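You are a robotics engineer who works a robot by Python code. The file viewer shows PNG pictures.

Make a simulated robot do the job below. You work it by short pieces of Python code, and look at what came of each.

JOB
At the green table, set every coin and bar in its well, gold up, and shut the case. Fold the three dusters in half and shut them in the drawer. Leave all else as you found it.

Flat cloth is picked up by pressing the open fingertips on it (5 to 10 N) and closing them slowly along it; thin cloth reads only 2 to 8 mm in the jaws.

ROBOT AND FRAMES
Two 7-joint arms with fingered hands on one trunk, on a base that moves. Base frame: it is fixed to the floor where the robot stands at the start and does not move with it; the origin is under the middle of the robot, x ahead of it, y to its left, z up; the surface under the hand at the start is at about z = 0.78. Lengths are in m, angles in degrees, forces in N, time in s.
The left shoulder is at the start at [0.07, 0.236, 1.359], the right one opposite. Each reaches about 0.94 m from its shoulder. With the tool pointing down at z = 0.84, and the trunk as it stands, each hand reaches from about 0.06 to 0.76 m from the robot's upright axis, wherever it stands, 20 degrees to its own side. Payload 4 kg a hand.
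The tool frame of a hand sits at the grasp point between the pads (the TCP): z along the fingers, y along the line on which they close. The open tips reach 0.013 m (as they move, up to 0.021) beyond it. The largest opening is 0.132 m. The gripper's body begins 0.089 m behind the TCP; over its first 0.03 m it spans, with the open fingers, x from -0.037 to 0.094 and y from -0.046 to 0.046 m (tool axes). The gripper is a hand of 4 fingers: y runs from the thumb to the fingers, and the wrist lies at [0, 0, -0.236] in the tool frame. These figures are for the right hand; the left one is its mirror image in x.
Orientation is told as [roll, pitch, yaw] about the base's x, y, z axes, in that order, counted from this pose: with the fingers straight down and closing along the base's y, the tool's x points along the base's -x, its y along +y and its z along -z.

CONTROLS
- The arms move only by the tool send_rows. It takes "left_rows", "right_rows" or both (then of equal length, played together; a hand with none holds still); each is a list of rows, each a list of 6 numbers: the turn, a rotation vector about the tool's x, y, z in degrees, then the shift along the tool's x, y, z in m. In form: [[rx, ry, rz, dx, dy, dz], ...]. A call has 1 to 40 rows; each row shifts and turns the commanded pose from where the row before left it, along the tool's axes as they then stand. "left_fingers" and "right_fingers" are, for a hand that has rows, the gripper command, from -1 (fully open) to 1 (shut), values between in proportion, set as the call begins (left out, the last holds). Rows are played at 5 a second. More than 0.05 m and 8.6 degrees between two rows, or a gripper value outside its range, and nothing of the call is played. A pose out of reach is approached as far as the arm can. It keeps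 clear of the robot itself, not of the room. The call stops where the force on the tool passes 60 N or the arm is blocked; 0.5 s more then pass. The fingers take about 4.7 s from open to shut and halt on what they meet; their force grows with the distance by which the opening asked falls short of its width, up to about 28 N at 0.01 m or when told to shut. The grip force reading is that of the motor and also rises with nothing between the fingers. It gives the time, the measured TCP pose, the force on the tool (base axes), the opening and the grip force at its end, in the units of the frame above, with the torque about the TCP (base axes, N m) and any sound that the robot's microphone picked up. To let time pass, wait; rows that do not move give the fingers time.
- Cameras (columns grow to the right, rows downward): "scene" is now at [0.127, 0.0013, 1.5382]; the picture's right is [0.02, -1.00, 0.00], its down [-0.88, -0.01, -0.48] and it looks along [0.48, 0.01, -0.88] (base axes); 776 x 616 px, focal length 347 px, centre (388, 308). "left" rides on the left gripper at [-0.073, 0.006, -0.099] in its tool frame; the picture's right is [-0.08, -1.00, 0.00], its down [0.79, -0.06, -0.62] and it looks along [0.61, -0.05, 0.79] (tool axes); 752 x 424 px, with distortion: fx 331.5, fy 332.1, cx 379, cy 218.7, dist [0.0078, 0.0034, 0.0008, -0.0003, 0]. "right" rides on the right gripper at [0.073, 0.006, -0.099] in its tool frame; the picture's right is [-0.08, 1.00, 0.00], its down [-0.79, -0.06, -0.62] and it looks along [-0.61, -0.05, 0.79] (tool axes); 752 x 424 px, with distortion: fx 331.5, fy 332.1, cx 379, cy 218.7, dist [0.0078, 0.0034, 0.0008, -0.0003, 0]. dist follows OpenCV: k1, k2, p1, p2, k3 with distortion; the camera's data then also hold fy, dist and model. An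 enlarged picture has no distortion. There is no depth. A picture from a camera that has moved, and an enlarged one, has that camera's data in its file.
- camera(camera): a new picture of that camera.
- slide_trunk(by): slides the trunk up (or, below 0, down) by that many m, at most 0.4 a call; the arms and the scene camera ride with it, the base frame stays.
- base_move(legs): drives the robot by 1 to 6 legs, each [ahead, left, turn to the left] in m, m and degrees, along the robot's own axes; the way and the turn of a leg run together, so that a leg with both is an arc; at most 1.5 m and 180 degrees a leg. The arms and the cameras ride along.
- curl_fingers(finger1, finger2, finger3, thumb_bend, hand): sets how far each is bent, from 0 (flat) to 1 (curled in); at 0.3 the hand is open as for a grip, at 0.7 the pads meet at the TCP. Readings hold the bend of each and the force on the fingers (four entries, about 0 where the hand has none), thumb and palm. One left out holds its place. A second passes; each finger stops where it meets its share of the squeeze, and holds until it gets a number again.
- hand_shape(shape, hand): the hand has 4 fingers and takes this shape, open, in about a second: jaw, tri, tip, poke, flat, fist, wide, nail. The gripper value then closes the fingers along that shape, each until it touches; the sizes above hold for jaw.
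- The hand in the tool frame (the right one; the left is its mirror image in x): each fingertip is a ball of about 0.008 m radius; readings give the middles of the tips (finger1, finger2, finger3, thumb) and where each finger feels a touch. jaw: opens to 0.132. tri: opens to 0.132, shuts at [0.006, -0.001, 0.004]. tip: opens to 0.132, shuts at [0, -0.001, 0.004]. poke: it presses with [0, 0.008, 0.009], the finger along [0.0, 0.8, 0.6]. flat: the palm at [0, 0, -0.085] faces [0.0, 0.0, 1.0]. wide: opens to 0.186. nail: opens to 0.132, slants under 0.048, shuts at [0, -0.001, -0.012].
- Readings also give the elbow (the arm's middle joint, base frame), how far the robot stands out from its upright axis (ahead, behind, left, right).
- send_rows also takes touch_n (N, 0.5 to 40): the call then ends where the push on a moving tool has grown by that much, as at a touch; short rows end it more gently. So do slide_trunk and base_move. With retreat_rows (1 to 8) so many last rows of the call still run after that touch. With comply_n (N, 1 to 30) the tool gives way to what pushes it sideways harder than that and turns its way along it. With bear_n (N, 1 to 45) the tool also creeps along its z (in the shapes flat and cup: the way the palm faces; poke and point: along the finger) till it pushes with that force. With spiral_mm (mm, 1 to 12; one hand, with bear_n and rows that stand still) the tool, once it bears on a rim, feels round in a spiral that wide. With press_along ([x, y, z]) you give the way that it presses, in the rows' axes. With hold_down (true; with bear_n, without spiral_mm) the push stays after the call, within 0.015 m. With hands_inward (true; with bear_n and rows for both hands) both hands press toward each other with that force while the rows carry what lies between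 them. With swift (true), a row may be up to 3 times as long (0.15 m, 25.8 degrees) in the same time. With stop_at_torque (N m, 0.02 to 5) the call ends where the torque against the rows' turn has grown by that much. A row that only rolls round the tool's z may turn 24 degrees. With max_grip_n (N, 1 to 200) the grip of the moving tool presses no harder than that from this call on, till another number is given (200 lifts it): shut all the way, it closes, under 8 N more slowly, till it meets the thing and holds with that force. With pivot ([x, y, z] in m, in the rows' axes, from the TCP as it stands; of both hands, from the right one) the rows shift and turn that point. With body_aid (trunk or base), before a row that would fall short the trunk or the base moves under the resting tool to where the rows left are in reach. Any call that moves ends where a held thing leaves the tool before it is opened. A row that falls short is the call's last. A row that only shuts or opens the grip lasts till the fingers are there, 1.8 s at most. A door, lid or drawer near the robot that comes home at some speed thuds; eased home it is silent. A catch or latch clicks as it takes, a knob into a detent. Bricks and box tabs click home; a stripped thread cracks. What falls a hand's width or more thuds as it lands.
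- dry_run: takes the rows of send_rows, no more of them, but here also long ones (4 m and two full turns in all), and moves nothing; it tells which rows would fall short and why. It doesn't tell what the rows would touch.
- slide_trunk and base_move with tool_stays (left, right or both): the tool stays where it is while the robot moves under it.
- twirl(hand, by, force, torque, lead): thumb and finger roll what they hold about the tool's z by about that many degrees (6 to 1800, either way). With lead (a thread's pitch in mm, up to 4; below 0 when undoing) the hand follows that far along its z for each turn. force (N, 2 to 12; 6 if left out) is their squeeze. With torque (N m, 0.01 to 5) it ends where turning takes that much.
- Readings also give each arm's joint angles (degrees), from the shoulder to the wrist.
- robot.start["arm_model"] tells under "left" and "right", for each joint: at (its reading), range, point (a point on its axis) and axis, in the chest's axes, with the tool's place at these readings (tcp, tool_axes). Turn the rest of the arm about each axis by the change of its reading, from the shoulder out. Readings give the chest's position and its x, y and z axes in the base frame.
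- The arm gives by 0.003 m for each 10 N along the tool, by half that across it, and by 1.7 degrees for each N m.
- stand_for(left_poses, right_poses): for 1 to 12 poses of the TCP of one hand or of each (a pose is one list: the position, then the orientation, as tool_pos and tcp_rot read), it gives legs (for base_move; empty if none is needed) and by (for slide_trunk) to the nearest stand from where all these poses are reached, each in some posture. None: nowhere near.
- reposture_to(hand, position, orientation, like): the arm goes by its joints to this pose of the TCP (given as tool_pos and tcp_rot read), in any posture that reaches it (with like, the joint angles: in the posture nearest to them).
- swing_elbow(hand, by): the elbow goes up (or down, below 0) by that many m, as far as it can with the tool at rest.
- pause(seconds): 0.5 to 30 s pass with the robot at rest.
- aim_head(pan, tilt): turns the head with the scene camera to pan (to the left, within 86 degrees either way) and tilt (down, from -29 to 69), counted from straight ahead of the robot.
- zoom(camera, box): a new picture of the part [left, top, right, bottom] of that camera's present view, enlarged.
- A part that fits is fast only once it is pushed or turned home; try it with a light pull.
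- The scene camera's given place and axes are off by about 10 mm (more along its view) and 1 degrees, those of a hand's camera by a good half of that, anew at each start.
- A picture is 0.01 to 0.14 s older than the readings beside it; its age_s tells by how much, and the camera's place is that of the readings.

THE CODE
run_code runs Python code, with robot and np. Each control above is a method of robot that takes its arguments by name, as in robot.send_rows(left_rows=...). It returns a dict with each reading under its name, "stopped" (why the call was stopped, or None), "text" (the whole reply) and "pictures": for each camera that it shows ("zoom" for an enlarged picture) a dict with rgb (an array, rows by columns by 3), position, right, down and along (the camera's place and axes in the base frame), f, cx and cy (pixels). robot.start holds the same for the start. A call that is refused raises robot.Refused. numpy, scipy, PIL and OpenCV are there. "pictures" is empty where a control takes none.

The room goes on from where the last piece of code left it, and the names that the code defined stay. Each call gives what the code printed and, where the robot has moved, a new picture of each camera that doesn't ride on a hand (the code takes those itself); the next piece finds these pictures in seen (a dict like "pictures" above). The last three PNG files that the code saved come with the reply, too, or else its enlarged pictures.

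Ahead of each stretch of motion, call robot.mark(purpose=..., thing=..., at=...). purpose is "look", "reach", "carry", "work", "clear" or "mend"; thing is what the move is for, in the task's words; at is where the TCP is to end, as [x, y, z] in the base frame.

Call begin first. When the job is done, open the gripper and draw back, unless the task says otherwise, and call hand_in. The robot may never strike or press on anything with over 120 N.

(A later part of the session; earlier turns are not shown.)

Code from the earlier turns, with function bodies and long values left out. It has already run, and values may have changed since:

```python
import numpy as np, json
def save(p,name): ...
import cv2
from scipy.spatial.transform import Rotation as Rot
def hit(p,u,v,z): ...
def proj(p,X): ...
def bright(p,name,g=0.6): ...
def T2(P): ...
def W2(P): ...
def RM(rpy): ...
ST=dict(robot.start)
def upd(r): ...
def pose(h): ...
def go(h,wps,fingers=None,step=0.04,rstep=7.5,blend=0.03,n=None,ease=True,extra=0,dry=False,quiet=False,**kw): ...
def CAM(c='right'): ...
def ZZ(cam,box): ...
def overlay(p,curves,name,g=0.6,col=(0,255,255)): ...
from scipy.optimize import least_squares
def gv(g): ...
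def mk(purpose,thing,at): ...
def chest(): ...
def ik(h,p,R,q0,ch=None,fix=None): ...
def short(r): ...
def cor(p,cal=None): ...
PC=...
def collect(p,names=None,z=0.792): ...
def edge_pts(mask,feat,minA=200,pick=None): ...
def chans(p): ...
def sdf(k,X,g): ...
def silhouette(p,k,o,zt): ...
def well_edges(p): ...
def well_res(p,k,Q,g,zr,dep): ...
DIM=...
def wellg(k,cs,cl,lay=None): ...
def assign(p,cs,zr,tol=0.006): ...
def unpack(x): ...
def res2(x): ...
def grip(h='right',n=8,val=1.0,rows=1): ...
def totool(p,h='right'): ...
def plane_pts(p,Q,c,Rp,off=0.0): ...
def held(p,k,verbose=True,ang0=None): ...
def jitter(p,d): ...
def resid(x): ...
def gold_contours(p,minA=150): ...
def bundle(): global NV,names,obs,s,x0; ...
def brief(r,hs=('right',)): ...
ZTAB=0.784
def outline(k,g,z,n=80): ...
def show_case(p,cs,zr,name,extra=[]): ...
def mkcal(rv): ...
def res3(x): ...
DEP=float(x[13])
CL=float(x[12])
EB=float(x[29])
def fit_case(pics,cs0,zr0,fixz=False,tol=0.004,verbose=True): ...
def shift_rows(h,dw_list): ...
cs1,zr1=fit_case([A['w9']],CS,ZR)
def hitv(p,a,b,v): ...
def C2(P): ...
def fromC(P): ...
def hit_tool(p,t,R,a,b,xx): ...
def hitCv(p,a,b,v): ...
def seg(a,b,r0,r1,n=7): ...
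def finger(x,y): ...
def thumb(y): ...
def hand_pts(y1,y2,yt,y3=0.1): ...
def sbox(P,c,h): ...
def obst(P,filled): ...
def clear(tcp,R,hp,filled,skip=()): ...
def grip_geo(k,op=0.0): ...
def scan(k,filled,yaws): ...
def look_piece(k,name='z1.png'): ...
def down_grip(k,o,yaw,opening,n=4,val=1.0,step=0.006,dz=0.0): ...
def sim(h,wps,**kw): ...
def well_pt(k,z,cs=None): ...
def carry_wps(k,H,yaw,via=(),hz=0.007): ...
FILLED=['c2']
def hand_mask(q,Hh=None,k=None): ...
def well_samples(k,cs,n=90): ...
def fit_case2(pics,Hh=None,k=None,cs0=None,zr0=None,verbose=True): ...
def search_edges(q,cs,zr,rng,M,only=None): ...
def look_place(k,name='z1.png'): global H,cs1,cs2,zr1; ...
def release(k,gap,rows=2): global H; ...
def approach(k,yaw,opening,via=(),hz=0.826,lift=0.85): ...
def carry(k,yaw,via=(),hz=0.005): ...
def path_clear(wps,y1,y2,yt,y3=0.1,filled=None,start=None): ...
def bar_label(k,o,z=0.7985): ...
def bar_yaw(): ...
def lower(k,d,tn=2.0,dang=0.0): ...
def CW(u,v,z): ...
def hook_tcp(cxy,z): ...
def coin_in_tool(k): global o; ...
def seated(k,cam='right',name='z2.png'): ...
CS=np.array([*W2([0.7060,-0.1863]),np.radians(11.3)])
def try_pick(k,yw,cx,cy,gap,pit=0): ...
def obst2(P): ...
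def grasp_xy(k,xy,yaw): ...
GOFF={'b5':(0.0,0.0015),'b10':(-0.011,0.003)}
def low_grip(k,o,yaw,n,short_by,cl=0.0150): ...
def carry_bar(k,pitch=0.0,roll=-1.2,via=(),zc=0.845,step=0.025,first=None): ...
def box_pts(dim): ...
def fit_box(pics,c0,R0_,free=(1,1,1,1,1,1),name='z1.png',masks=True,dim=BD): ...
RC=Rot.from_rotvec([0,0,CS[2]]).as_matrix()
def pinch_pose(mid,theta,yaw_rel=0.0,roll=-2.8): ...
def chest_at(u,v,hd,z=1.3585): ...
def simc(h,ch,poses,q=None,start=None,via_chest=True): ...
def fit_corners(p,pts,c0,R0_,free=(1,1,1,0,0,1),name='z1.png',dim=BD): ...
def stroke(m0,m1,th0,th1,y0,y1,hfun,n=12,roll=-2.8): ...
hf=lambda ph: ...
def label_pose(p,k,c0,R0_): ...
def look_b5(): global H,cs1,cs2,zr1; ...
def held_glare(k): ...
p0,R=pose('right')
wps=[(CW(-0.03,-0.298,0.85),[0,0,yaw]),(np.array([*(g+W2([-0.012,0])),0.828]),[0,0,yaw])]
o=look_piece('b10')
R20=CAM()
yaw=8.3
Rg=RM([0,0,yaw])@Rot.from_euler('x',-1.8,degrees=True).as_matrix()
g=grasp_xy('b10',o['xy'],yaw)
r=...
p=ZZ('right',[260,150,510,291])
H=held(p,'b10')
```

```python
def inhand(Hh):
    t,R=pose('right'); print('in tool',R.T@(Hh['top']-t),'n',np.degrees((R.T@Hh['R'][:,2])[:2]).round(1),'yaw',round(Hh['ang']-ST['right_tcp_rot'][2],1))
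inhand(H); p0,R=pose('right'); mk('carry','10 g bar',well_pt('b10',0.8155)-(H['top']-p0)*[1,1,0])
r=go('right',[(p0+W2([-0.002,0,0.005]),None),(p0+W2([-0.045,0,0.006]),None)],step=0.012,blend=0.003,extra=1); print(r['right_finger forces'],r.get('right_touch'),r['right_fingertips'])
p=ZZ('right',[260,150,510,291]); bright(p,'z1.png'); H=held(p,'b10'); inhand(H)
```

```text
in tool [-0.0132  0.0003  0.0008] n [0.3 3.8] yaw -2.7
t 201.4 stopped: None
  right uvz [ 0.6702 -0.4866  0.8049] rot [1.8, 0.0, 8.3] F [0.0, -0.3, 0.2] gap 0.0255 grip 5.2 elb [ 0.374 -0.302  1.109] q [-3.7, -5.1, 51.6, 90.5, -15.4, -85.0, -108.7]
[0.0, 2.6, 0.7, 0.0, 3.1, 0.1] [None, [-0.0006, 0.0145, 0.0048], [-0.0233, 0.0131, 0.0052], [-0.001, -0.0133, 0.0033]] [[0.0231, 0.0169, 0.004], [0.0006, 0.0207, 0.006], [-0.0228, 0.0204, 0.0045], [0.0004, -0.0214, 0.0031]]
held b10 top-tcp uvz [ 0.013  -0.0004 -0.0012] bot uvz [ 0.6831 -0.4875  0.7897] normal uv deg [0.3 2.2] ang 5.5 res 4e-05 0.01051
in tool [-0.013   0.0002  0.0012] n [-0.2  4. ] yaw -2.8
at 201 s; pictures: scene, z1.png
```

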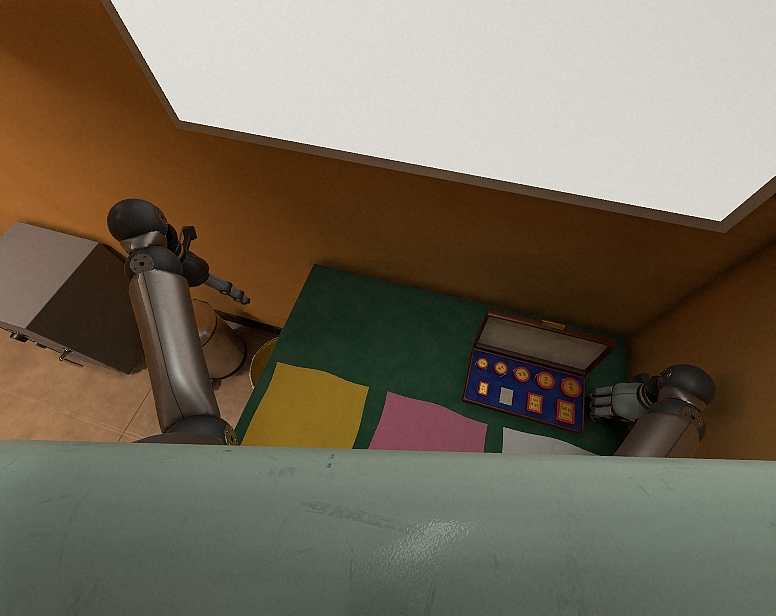

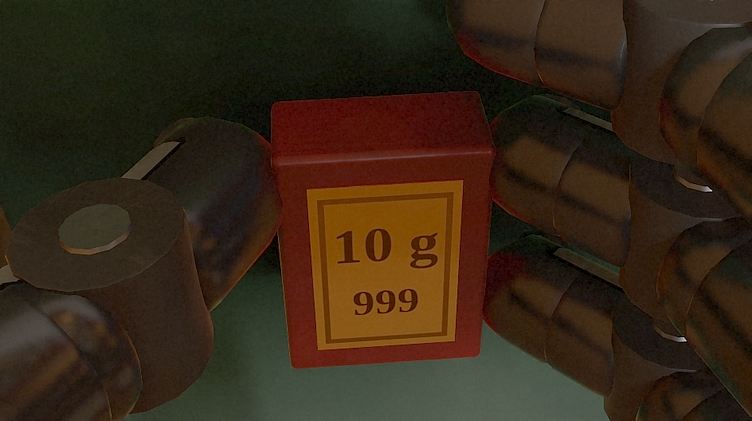

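```python
def look_place(k,name='z1.png',box=(260,150,510,291),zbox=(300,150,470,246)):
    global H,cs1,zr1,cs2
    ph_=ZZ('right',box); H=held(ph_,k); inhand(H); pz=ZZ('right',zbox); q=cor(pz); M=hand_mask(q,H,k)
    zr1=0.8013; cs1=CS.copy(); cs2=CS.copy()
    for rng in (0.003,0.002,0.001):
        oo=search_edges(q,cs2,zr1,rng,M,only=k)
        if not oo: break
        Q=oo[0][1]; s_=least_squares(lambda x:np.concatenate([well_res(q,k,Q,wellg(k,[x[0],x[1],CS[2]],CL),zr1,DEP)-EB/q['f'],(x-CS[:2])*0.05]),cs2[:2],loss='cauchy',f_scale=2e-4,x_scale=1e-3); cs2[:2]=s_.x
    d=well_pt(k,zr1,cs2)-H['bot']; print('to well (own edge, n=%d)'%(len(oo[0][1]) if oo else 0),T2(d),'dang',round((np.degrees(CS[2])-H['ang']+90)%180-90,2))
    pz2=dict(pz); a=cv2.GaussianBlur(np.asarray(pz['rgb']).astype(np.float32),(0,0),1.0); pz2['rgb']=np.clip(a*200/np.percentile(a,92),0,255)
    overlay(pz2,[proj(q,outline(k,wellg(k,cs2,CL),zr1)),proj(q,outline(k,[0,0,0,*DIM[k]],-0.014)@H['R'].T+H['top'])],name,0.6); save(pz2,'z3.png'); show_case(ZZ('right',[130,60,640,348]),cs2,zr1,'z2.png'); return d
p0,R=pose('right')
d=carry_bar('b10',pitch=2.0,roll=-3.0,zc=0.833,step=0.025,first=np.array([*(p0[:2]+W2([-0.015,0])),0.834]))
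```

```text
t 205.0 stopped: None
  right uvz [ 0.6326 -0.2579  0.8227] rot [2.8, 1.8, 13.8] F [-0.1, -0.5, -0.1] gap 0.0232 grip 2.7 elb [ 0.285 -0.297  1.122] q [-19.7, -6.6, 9.3, 105.6, 1.4, -86.7, -90.1]
[0.1, 2.8, 0.7, 0.0, 3.8, 0.1] [None, [-0.0006, 0.0138, 0.005], [-0.0235, 0.0137, 0.0037], [-0.0004, -0.0141, 0.0044]]
held b10 top-tcp uvz [ 0.0124  0.0004 -0.0009] bot uvz [ 0.6448 -0.2573  0.8078] normal uv deg [ 1.1 -1.2] ang 10.6 res 1e-05 0.0027
in tool [-0.0125 -0.0003  0.0005] n [0.7 1.6] yaw -3.2
to well (own edge, n=30) [ 0.001  -0.0014 -0.0065] dang 0.66
at 205 s; pictures: scene, z1.png, z3.png, z2.png
```

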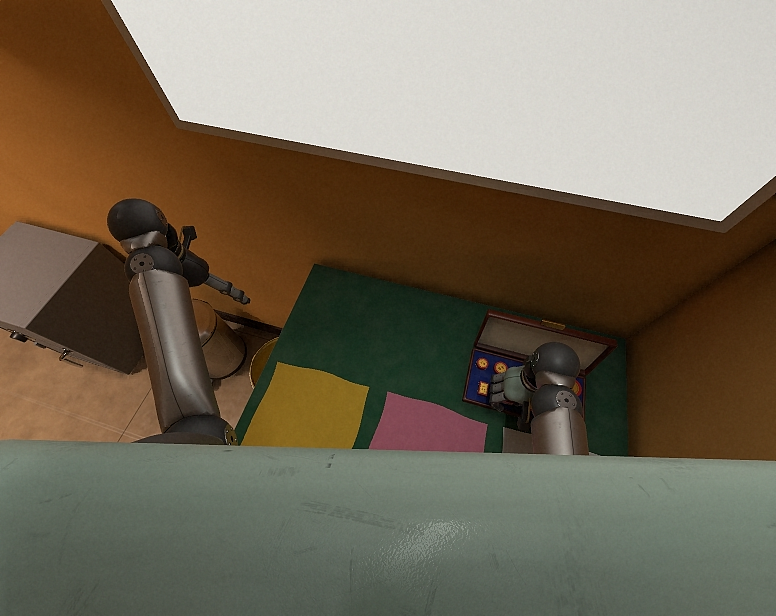

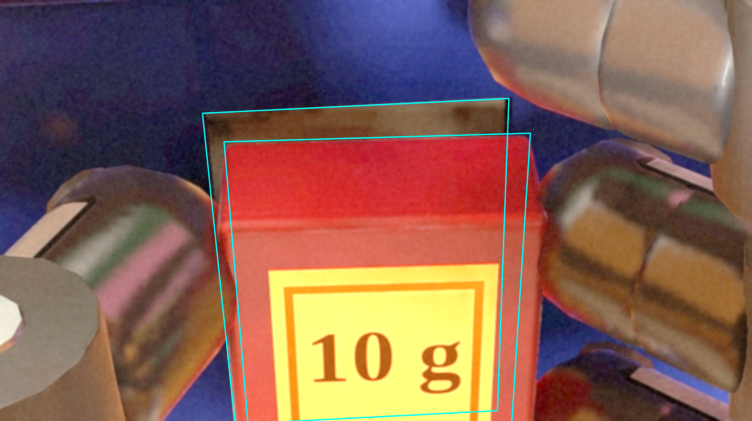

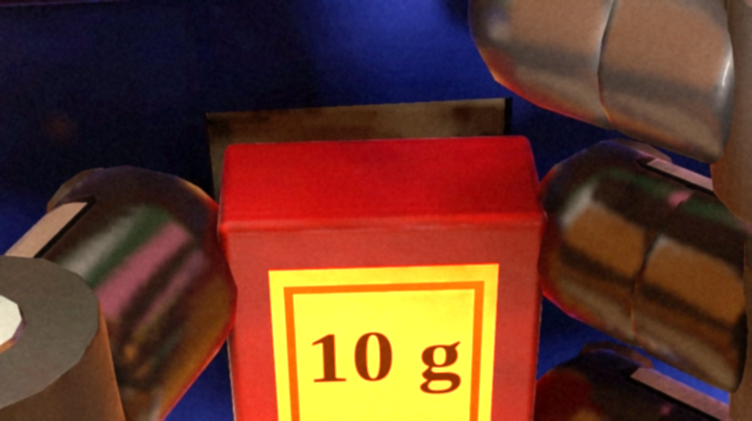

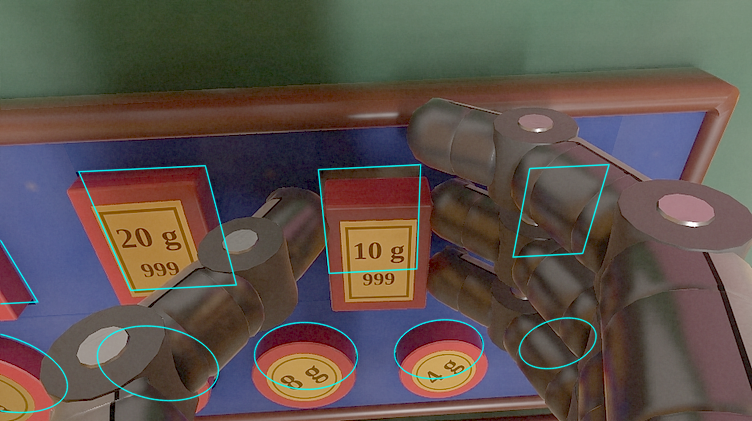

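```python
d=lower('b10',W2([0.0008,-0.0014,0]),tn=1.6,dang=0.6)
```

```text
t 207.2 stopped: stopped in row 9 (right hand): the force on the tool changed by as much as was asked; the commanded pose now lies on the row's line, as far along as the tool got
  right uvz [ 0.6333 -0.2585  0.8174] rot [2.7, 1.8, 14.6] F [-0.3, -0.3, 1.2] gap 0.0222 grip 2.4 elb [ 0.287 -0.297  1.121] q [-19.4, -6.4, 9.5, 104.4, 0.9, -86.0, -90.5]
  !! stopped in row 9 (right hand): the force on the tool changed by as much as was asked; the commanded pose now lies on the row's line, as far along as the tool got
[0.1, 2.5, 0.5, 0.0, 4.0, 0.1] [None, [0.0, 0.0138, 0.0047], [-0.0228, 0.0135, 0.0051], [-0.0027, -0.0168, 0.0067]]
held b10 top-tcp uvz [ 0.0126  0.0003 -0.0019] bot uvz [ 0.6455 -0.2578  0.8015] normal uv deg [ 1.9 -1.4] ang 11.7 res 3e-05 0.0054
in tool [-0.0127 -0.0006  0.0015] n [-0.   1.2] yaw -2.9
to well (own edge, n=0) [-0.0011  0.0008 -0.0002] dang -0.41
at 207 s; pictures: scene, z1.png, z3.png, z2.png
```

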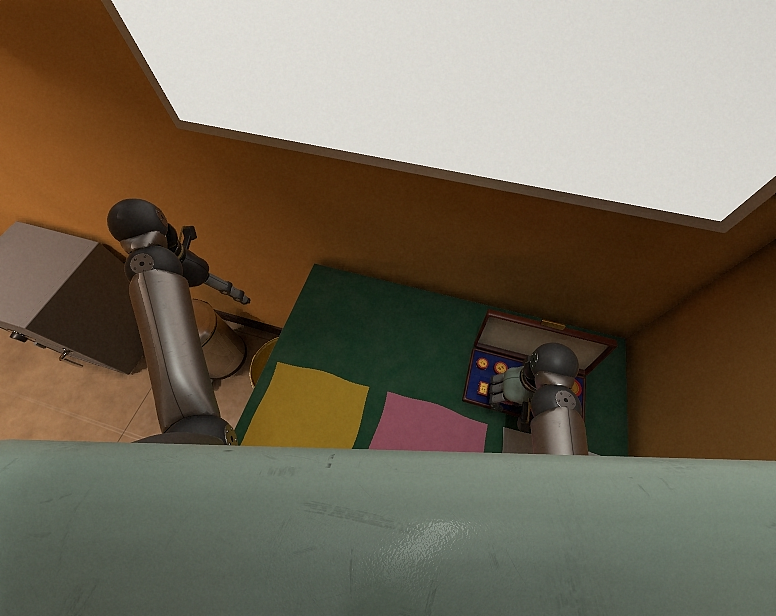

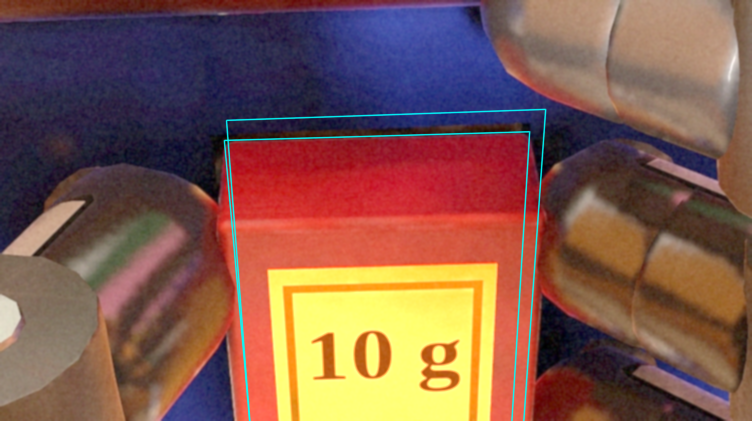

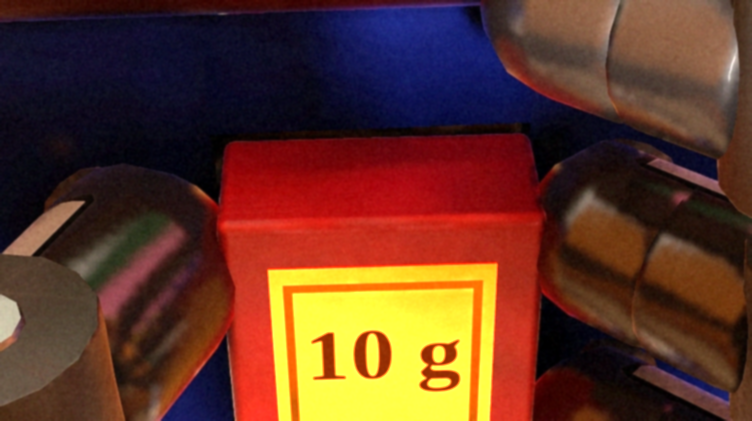

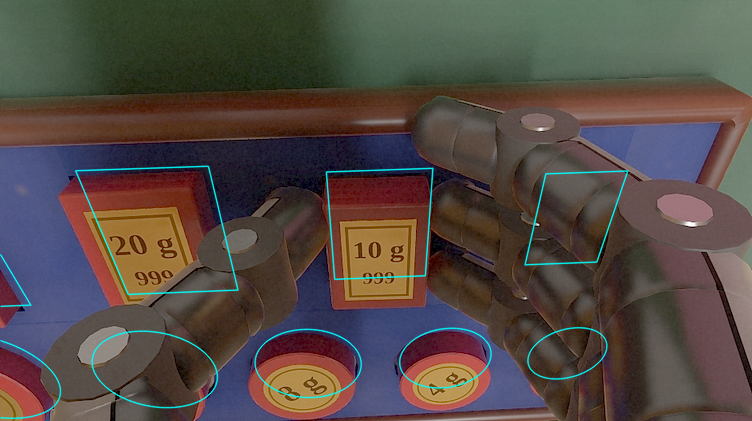

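```python
r=upd(robot.send_rows(right_rows=shift_rows('right',[W2([0.0001,-0.0008,0.0003]),[0,0,0]]))); brief(r)
pz=ZZ('right',(300,150,470,246)); a=cv2.GaussianBlur(np.asarray(pz['rgb']).astype(np.float32),(0,0),1.0); pz['rgb']=np.clip(a*200/np.percentile(a,85),0,255); save(pz,'z3.png')
H=held(ZZ('right',(260,150,510,291)),'b10')
if abs(T2(H['bot'])[1]+0.2586)<0.00055:
    mk('clear','10 g bar',pose('right')[0]+[0,0,0.04])
    r=upd(robot.send_rows(right_rows=[[0.]*6]*2,right_fingers=gv(0.033))); brief(r); print(r['right_finger forces'])
    p=ZZ('right',(260,140,510,281)); bright(p,'z1.png',0.5); H=held(p,'b10')
```

```text
t 208.8 stopped: None
  right uvz [ 0.6331 -0.2601  0.8174] rot [2.8, 1.9, 14.7] F [-0.3, 0.3, 1.5] gap 0.022 grip 1.2 elb [ 0.287 -0.296  1.121] q [-19.4, -6.6, 9.9, 104.4, 0.7, -86.0, -90.7]
held b10 top-tcp uvz [ 0.013   0.0009 -0.0026] bot uvz [ 0.6452 -0.2591  0.8008] normal uv deg [ 3.5 -0.6] ang 11.5 res 3e-05 0.00341
t 210.2 stopped: None
  right uvz [ 0.633  -0.2604  0.8172] rot [2.7, 1.9, 14.7] F [-0.3, 0.4, 1.1] gap 0.035 grip 0.0 elb [ 0.287 -0.296  1.121] q [-19.4, -6.5, 9.8, 104.4, 0.8, -86.0, -90.7]
[0.0, 0.0, 0.0, 0.0, 1.2, 0.0]
held b10 top-tcp uvz [ 0.0132  0.0016 -0.0052] bot uvz [ 0.6444 -0.2589  0.7982] normal uv deg [7.5 0.7] ang 12.2 res 3e-05 5e-05
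at 210 s; pictures: scene, z3.png, z1.png
```

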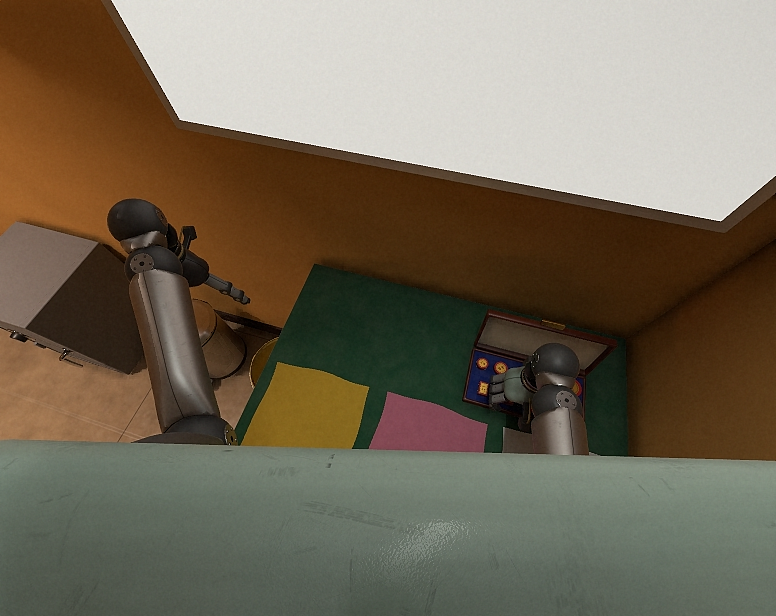

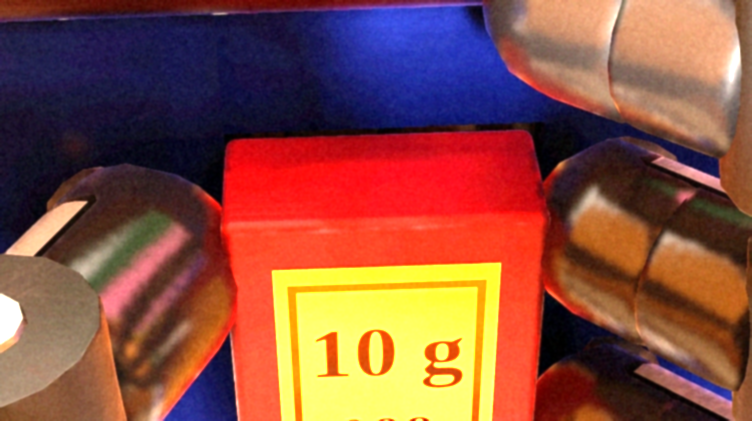

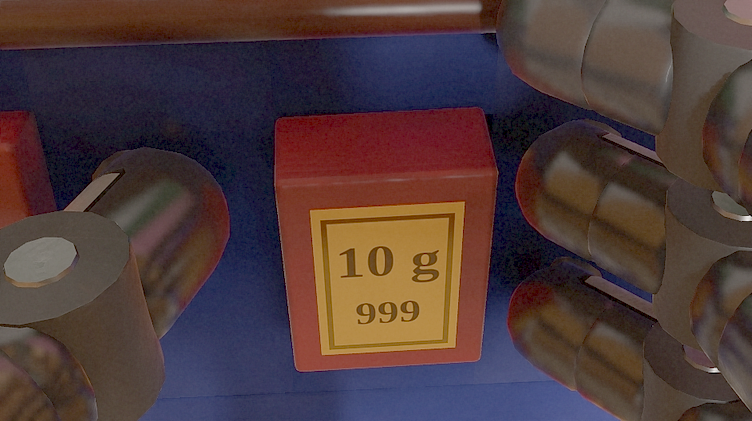

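```python
mk('mend','10 g bar',pose('right')[0]+W2([0.0015,0,0]))
r=upd(robot.send_rows(right_rows=shift_rows('right',[[0,0,0.0007]])+[[0.]*6]*4,right_fingers=gv(0.024),max_grip_n=3)); brief(r); print(r['right_finger forces'])
r=upd(robot.send_rows(right_rows=shift_rows('right',[W2([0.0008,0.0002,0]),W2([0.0008,0.0002,0]),[0,0,0]]))); brief(r); print(r['right_finger forces'])
H=held(ZZ('right',(260,150,510,291)),'b10')
r=upd(robot.send_rows(right_rows=[[0.]*6]*2,right_fingers=gv(0.034))); brief(r); print(r['right_finger forces'])
p=ZZ('right',(260,140,510,281)); bright(p,'z1.png',0.5); H=held(p,'b10')
```

```text
t 211.9 stopped: None
  right uvz [ 0.6333 -0.2602  0.818 ] rot [2.8, 1.9, 14.7] F [-0.1, 1.3, 1.0] gap 0.0262 grip 2.8 elb [ 0.287 -0.296  1.121] q [-19.4, -6.7, 10.0, 104.6, 0.7, -86.1, -90.8]
[0.0, 1.8, 0.7, 0.0, 1.0, 0.0]
t 212.6 stopped: None
  right uvz [ 0.6343 -0.2603  0.8173] rot [2.8, 1.9, 14.7] F [-1.0, 0.8, 1.0] gap 0.026 grip 3.8 elb [ 0.288 -0.296  1.121] q [-19.2, -6.6, 10.0, 104.3, 0.7, -86.1, -90.8]
[0.1, 1.8, 0.5, 0.0, 0.9, 0.1]
held b10 top-tcp uvz [ 0.0125  0.0002 -0.0044] bot uvz [ 0.6452 -0.2594  0.799 ] normal uv deg [ 6.6 -3.3] ang 11.4 res 3e-05 0.00535
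t 214.0 stopped: None
  right uvz [ 0.6347 -0.2607  0.8172] rot [2.8, 1.9, 14.7] F [-0.2, -0.3, 0.5] gap 0.0335 grip 0.0 elb [ 0.289 -0.296  1.121] q [-19.1, -6.6, 10.0, 104.3, 0.7, -86.1, -90.8]
[0.1, 0.0, 0.0, 0.1, 0.0, 0.0]
held b10 top-tcp uvz [ 0.0106  0.0013 -0.0073] bot uvz [ 0.6451 -0.2595  0.7959] normal uv deg [1.  0.7] ang 11.2 res 4e-05 6e-05
at 214 s; pictures: scene, z1.png
```

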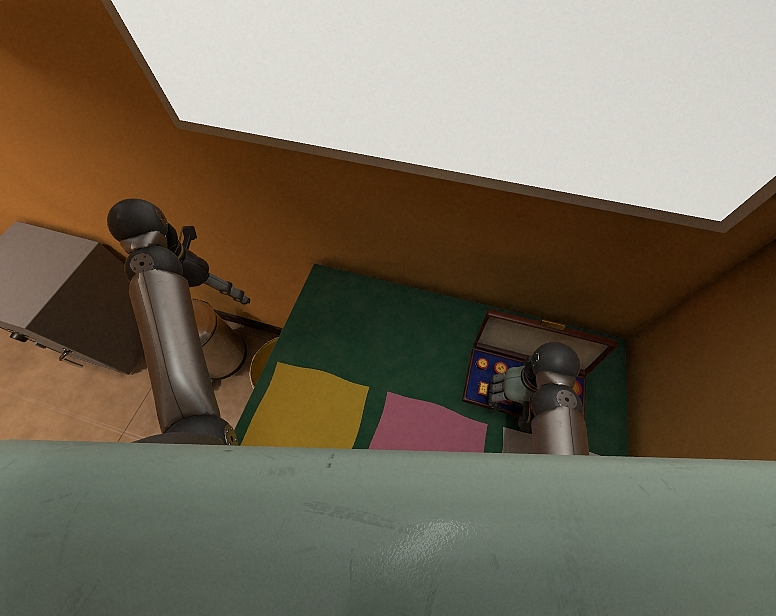

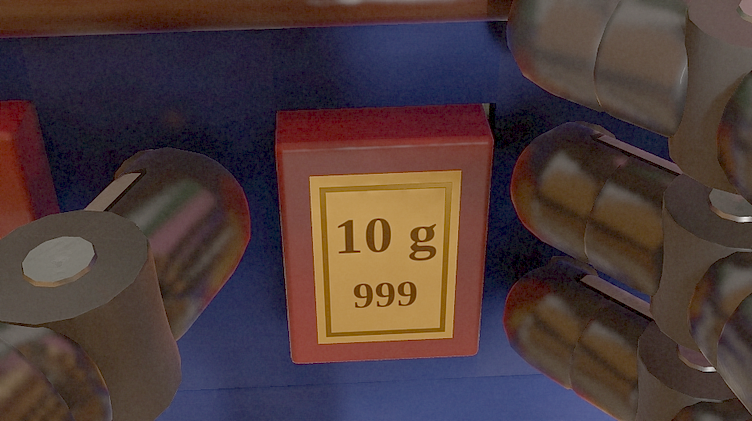

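```python
print({k:v for k,v in ST.items() if k not in ('pictures','text')})
p=CAM('scene'); save(p,'s.png') if True else None
```

```text
{'stopped': None, 'time': 214.0, 'left_tool_pos': [0.519, 0.543, 0.9938], 'left_tcp_rot': [-0.1, 0.2, 25.9], 'left_force': [-0.2, -0.1, 0.0], 'left_torque': [0.01, -0.05, -0.02], 'left_finger_gap': 0.1318, 'left_grip_force': 0.0, 'left_shape': 'jaw', 'left_bend': [0.3, 0.3, 0.3, 0.3], 'left_finger forces': [0.0, 0.0, 0.1, 0.1, 0.0, 0.0], 'left_fingertips': [[-0.0231, 0.0735, 0.0054], [-0.0011, 0.0745, 0.0043], [0.0236, 0.0735, 0.0048], [0.0, -0.0754, 0.0043]], 'left_joint angles': [12.1, 6.0, 22.2, 98.4, 2.3, -112.0, 64.8], 'left_elbow': [0.2929, 0.281, 1.1271], 'right_tool_pos': [0.6728, -0.1348, 0.8172], 'right_tcp_rot': [2.8, 1.9, 14.7], 'right_force': [-0.2, -0.3, 0.5], 'right_torque': [0.05, -0.03, 0.0], 'right_finger_gap': 0.0335, 'right_grip_force': 0.0, 'right_shape': 'jaw', 'right_bend': [0.6, 0.59, 0.6, 0.6], 'right_finger forces': [0.1, 0.0, 0.0, 0.1, 0.0, 0.0], 'right_fingertips': [[0.0227, 0.0232, 0.0052], [0.0, 0.0253, 0.0057], [-0.0223, 0.0243, 0.0057], [-0.0007, -0.0266, 0.0032]], 'right_joint angles': [-19.1, -6.6, 10.0, 104.3, 0.7, -86.1, -90.8], 'right_elbow': [0.34, -0.2359, 1.1209], 'trunk travel left (down, up)': [-0.937, 0.003], 'robot x, y, heading': [0.2635, -0.0504, 26.2], 'stands out': [0.59, 0.29, 0.5, 0.33], 'chest position': [0.2662, -0.0469, 1.4574], 'chest axes': [[0.8984, 0.4392, -0.0019], [-0.4392, 0.8984, -0.0005], [0.0015, 0.0013, 1.0]], 'head pan, tilt': [0.9, 61.2], 'arm_model': {'left': {'at': [6.17, 4.33, -4.64, 109.4, 10.42, -115.62, 84.56], 'range': [[-66.0, 170.0], [-23.0, 147.0], [-147.0, 147.0], [2.0, 144.0], [-84.0, 84.0], [-115.0, 115.0], [-172.0, 172.0]], 'point': [[0.0661, 0.1621, 0.0005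], [0.0661, 0.2354, 0.0005], [0.0776, 0.2433, -0.1028], [0.1354, 0.2591, -0.3405], [0.4008, 0.2322, -0.2491], [0.4711, 0.2385, -0.2149], [0.4713, 0.2388, -0.2699]], 'axis': [[0.0, -1.0, -0.0001], [0.9939, 0.0, 0.1103], [-0.11, -0.0756, 0.9911], [-0.072, -0.9939, -0.0838], [-0.433, -0.0445, 0.9003], [0.0917, -0.9958, -0.0052], [-0.0027, -0.0054, 1.0]], 'slides': [False, False, False, False, False, False, False], 'tcp': [0.4718, 0.2398, -0.4513], 'tool_axes': [[-1.0, 0.0031, -0.0027], [0.0031, 1.0, 0.0054], [0.0027, 0.0054, -1.0]]}, 'right': {'at': [18.47, -2.71, 5.55, 92.99, -12.11, -111.34, -82.77], 'range': [[-66.0, 170.0], [-23.0, 147.0], [-147.0, 147.0], [2.0, 144.0], [-84.0, 84.0], [-115.0, 115.0], [-172.0, 172.0]], 'point': [[0.0661, -0.1624, 0.0005], [0.0661, -0.2356, 0.0004], [0.0994, -0.2307, -0.0982], [0.2066, -0.2222, -0.3185], [0.4778, -0.2486, -0.246], [0.5502, -0.2398, -0.217], [0.5506, -0.2399, -0.272]], 'axis': [[0.0, -1.0, -0.0001], [-0.9476, 0.0, -0.3196], [0.3192, 0.0474, -0.9465], [-0.0766, -0.9942, -0.0756], [0.368, 0.0423, -0.9289], [0.1194, -0.9928, 0.0021], [0.0072, -0.0013, -1.0]], 'slides': [False, False, False, False, False, False, False], 'tcp': [0.5519, -0.2401, -0.4533], 'tool_axes': [[-1.0, 0.0064, -0.0072], [0.0064, 1.0, -0.0012], [0.0072, -0.0013, -1.0]]}}, "left joints allow a turn about the tool's z of": [260.0, -130.0], "right joints allow a turn about the tool's z of": [140.0, -200.0], 'right hand out of reach, approached as far as the arm can': "row 7 (row 7: the arm would meet the robot's body; short by 0.008 m and 0.0 degrees)", 'left_mean force': [-0.21, -0.19, -0.06], 'right_mean force': [-0.54, 0.16, 0.56], 'right_touch': [None, [0.0, 0.0138, 0.0053], [-0.0229, 0.0129, 0.0051], [-0.0015, -0.0141, 0.0034]], 'stopped in row 3 (right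 hand)': 'the held thing left the tool; the commanded pose is now the measured one', 'stopped in row 4 (right hand)': "the force on the tool changed by as much as was asked; the commanded pose now lies on the row's line, as far along as the tool got", 'stopped in row 5 (right hand)': "the force on the tool changed by as much as was asked; the commanded pose now lies on the row's line, as far along as the tool got", 'stopped in row 2 (right hand)': "the force on the tool changed by as much as was asked; the commanded pose now lies on the row's line, as far along as the tool got", 'stopped in row 7 (right hand)': "the force on the tool changed by as much as was asked; the commanded pose now lies on the row's line, as far along as the tool got", 'stopped in row 9 (right hand)': "the force on the tool changed by as much as was asked; the commanded pose now lies on the row's line, as far along as the tool got", 'stopped in row 8 (right hand)': "the force on the tool changed by as much as was asked; the commanded pose now lies on the row's line, as far along as the tool got", 'stopped in row 10 (right hand)': "the force on the tool changed by as much as was asked; the commanded pose now lies on the row's line, as far along as the tool got", 'stopped in row 6 (right hand)': "the force on the tool changed by as much as was asked; the commanded pose now lies on the row's line, as far along as the tool got", 'stopped in row 13 (right hand)': 'the held thing left the tool; the commanded pose is now the measured one'}
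at 214 s; pictures: s.png
```

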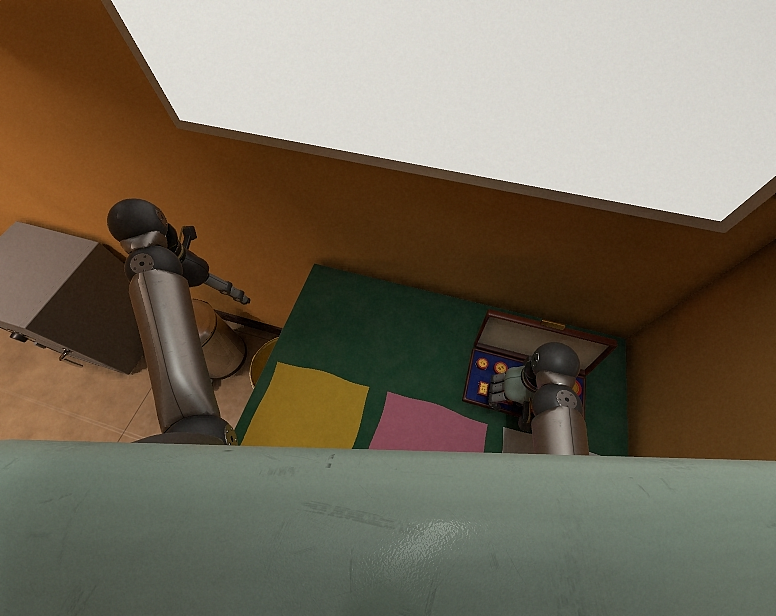

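```python
from scipy.spatial.transform import Rotation as Rot
def RL(phi): return Rot.from_euler('z',11.3,degrees=True).as_matrix()@Rot.from_euler('y',-phi,degrees=True).as_matrix()@RM([0,0,-90])
P0,R0_=pose('right'); print(P0,C2(P0)); print(np.round(RL(10),2))
c=C2(P0)
wps=[(P0+[0,0,0.045],None),(CW(-0.03,-0.13,0.965),RM([0,0,-50])),(CW(0.03,-0.16,0.985),RL(8))]
print(short(go('right',wps,dry=True)))
print(sim('right',wps))
wp2=wps+[(CW(0.07,-0.16,0.925),RL(8)),(CW(-0.03,-0.16,0.91),RL(25)),(CW(-0.09,-0.16,0.82),RL(35))]
print(short(go('right',wp2,dry=True)))
print(sim('right',wp2))
print(gv(0.05),gv(0.0335))
```

```text
[ 0.6728 -0.1348  0.8172] [-0.0717 -0.074   0.8172]
[[-0.2   0.97  0.17]
 [ 0.98  0.19  0.03]
 [-0.    0.17 -0.98]]
every row is in reach
(array([  -9.,    7.,   10.,  120.,   30., -106.,  -21.]), array([ 0.369, -0.362,  1.113]), 'min v', np.float64(-0.362))
every row is in reach
(array([ -7., -43.,  74., 108., -38., -41., -32.]), array([ 0.296, -0.109,  1.183]), 'min v', np.float64(-0.36))
0.24242424242424243 0.49242424242424243
at 214 s; pictures: scene
```

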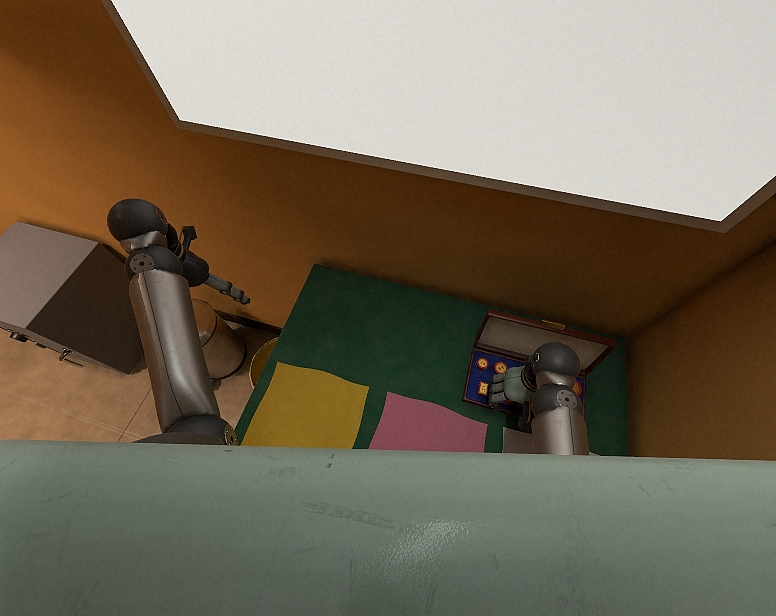

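```python
FILLED.append('b10') if isinstance(FILLED,list) else None
mk('clear','10 g bar',P0+[0,0,0.045])
tgt=CW(0.035,-0.16,0.98)
wps=[(P0+[0,0,0.045],None),(CW(-0.03,-0.125,0.955),RM([0,0,-45])),(tgt,RL(8))]
mk('reach','case lid',tgt)
r=go('right',wps,max_grip_n=200); 
p=cor(CAM('right')); bright(p,'a.png',0.7); PL1=p
print(C2(pose('right')[0]),ST['right_joint angles'],T2(np.array(ST['right_elbow'])))
s=ZZ('scene',[440,280,640,440]); save(s,'b.png')
```

```text
t 217.5 stopped: None
  right uvz [ 0.7421 -0.3468  0.9808] rot [8.2, 0.0, -78.8] F [-0.4, -0.2, 0.2] gap 0.034 grip 0.1 elb [ 0.369 -0.357  1.112] q [-8.8, 6.5, 10.5, 119.1, 28.6, -105.1, -21.3]
[ 0.0352 -0.1607  0.9808] [-8.8, 6.5, 10.5, 119.1, 28.6, -105.1, -21.3] [ 0.3686 -0.3568  1.112 ]
at 217 s; pictures: scene, a.png, b.png
```

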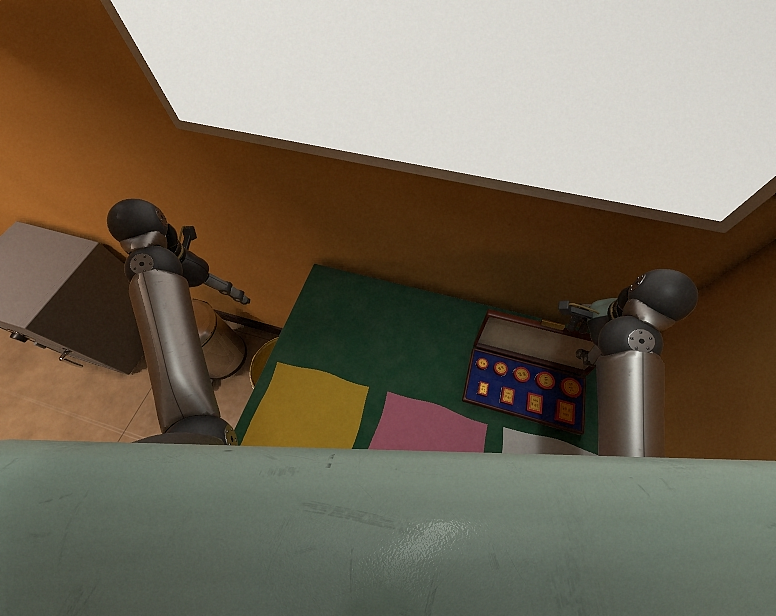

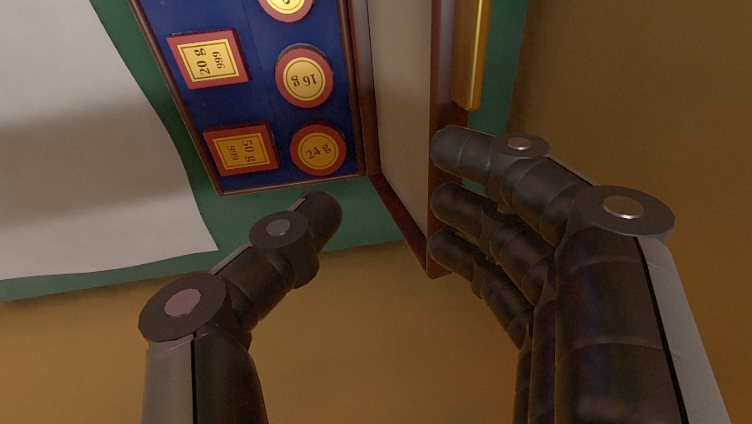

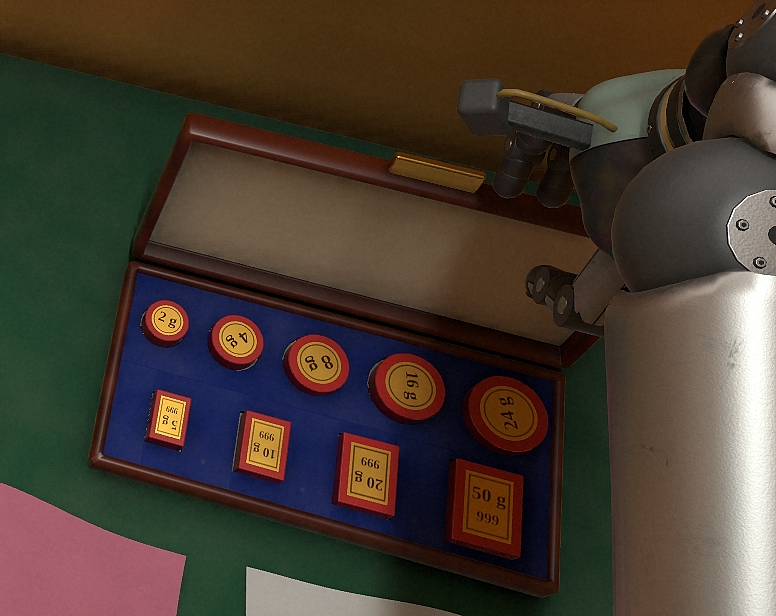

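```python
z1=cor(ZZ('right',[330,0,560,300])); bright(z1,'a.png',0.6)
z2=ZZ('scene',[520,305,590,345]); bright(z2,'b.png',0.7)
print(z1['rgb'].shape,z2['rgb'].shape)
# lid right side corners on plane v_C=-0.25
for q in [(428,277),(452,272),(368,177),(381,175),(221,195)]:
    print(q, np.round(C2(hitCv(PL1,q[0],q[1],-0.25)),4))
```

```text
(421, 752, 3) (616, 776, 3)
(428, 277) [-0.6912 -0.0677  0.9362]
(452, 272) [-0.6751 -0.0709  0.9351]
(368, 177) [-0.7155 -0.0629  0.8009]
(381, 175) [-0.7029 -0.0654  0.8005]
(221, 195) [-0.8538 -0.0352  0.7966]
at 217 s; pictures: a.png, b.png
```

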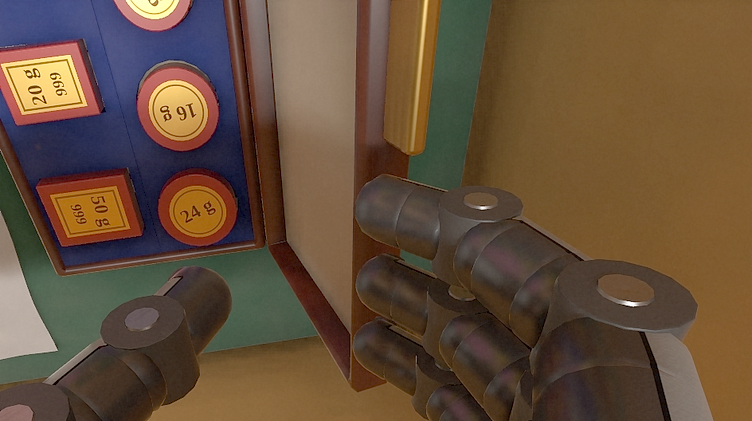

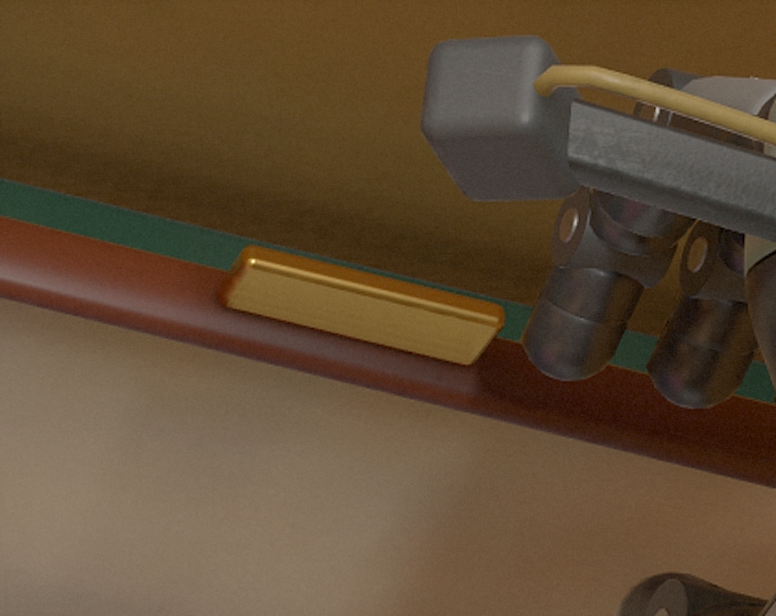

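```python
for q in [(428,277),(452,272),(368,177),(381,175),(221,195)]:
    print(q, np.round(hitCv(PL1,q[0],q[1],-0.25),4))
for q in [(352,390),(386,385),(268,248),(285,244),(264,248),(58,275)]:
    print('z1',q, np.round(hitCv(z1,q[0],q[1],-0.25),4))
for v in (-0.130,-0.135,-0.14):
  print(v,[np.round(hitCv(z1,q[0],q[1],v),4) for q in [(385,143),(411,155),(424,153)]])
# scene: tab ends relative to lid top corners
s=ZZ('scene',[440,280,640,440])
for nm,q in [('lidTLin',(188,140)),('tab baseL',(389,172)),('tab baseR',(474,193)),('tab topL',(397,155)),('tab topR',(485,176))]:
    for z in (0.935,0.95): print(nm,z,np.round(C2(hit(s,q[0],q[1],z)),4))
for nm,q in [('NL',(91,462)),('NR',(556,597)),('FL',(132,262)),('FR',(565,372))]:
    print(nm,np.round(C2(hit(s,q[0],q[1],0.804)),4))
print(C2(PL1['position']),C2(s['position']))
```

```text
(428, 277) [ 0.064  -0.25    0.9362]
(452, 272) [ 0.0805 -0.25    0.9351]
(368, 177) [ 0.0393 -0.25    0.8009]
(381, 175) [ 0.0521 -0.25    0.8005]
(221, 195) [-0.1018 -0.25    0.7966]
z1 (352, 390) [ 0.0636 -0.25    0.9372]
z1 (386, 385) [ 0.0797 -0.25    0.9374]
z1 (268, 248) [ 0.0394 -0.25    0.8012]
z1 (285, 244) [ 0.0516 -0.25    0.799 ]
z1 (264, 248) [ 0.0367 -0.25    0.8005]
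z1 (58, 275) [-0.1036 -0.25    0.7985]
-0.13 [array([ 0.067 , -0.13  ,  0.9538]), array([ 0.0705, -0.13  ,  0.9645]), array([ 0.0741, -0.13  ,  0.9643])]
-0.135 [array([ 0.0714, -0.135 ,  0.9405]), array([ 0.0754, -0.135 ,  0.9524]), array([ 0.0793, -0.135 ,  0.9521])]
-0.14 [array([ 0.0759, -0.14  ,  0.9272]), array([ 0.0803, -0.14  ,  0.9402]), array([ 0.0846, -0.14  ,  0.9399])]
lidTLin 0.935 [0.0761 0.0028 0.935 ]
lidTLin 0.95 [0.0673 0.0054 0.95  ]
tab baseL 0.935 [ 0.0868 -0.1128  0.935 ]
tab baseL 0.95 [ 0.0778 -0.1078  0.95  ]
tab baseR 0.935 [ 0.0863 -0.1611  0.935 ]
tab baseR 0.95 [ 0.0773 -0.155   0.95  ]
tab topL 0.935 [ 0.0993 -0.1166  0.935 ]
tab topL 0.95 [ 0.0901 -0.1115  0.95  ]
tab topR 0.935 [ 0.0992 -0.1668  0.935 ]
tab topR 0.95 [ 0.09   -0.1606  0.95  ]
NL [-0.0882  0.0073  0.804 ]
NR [-0.0926 -0.2711  0.804 ]
FL [0.0509 0.0036 0.804 ]
FR [ 0.0507 -0.2752  0.804 ]
[ 0.0248 -0.0831  1.0788] [-0.3341  0.1238  1.6368]
at 217 s; pictures: 449_zoom.png
```

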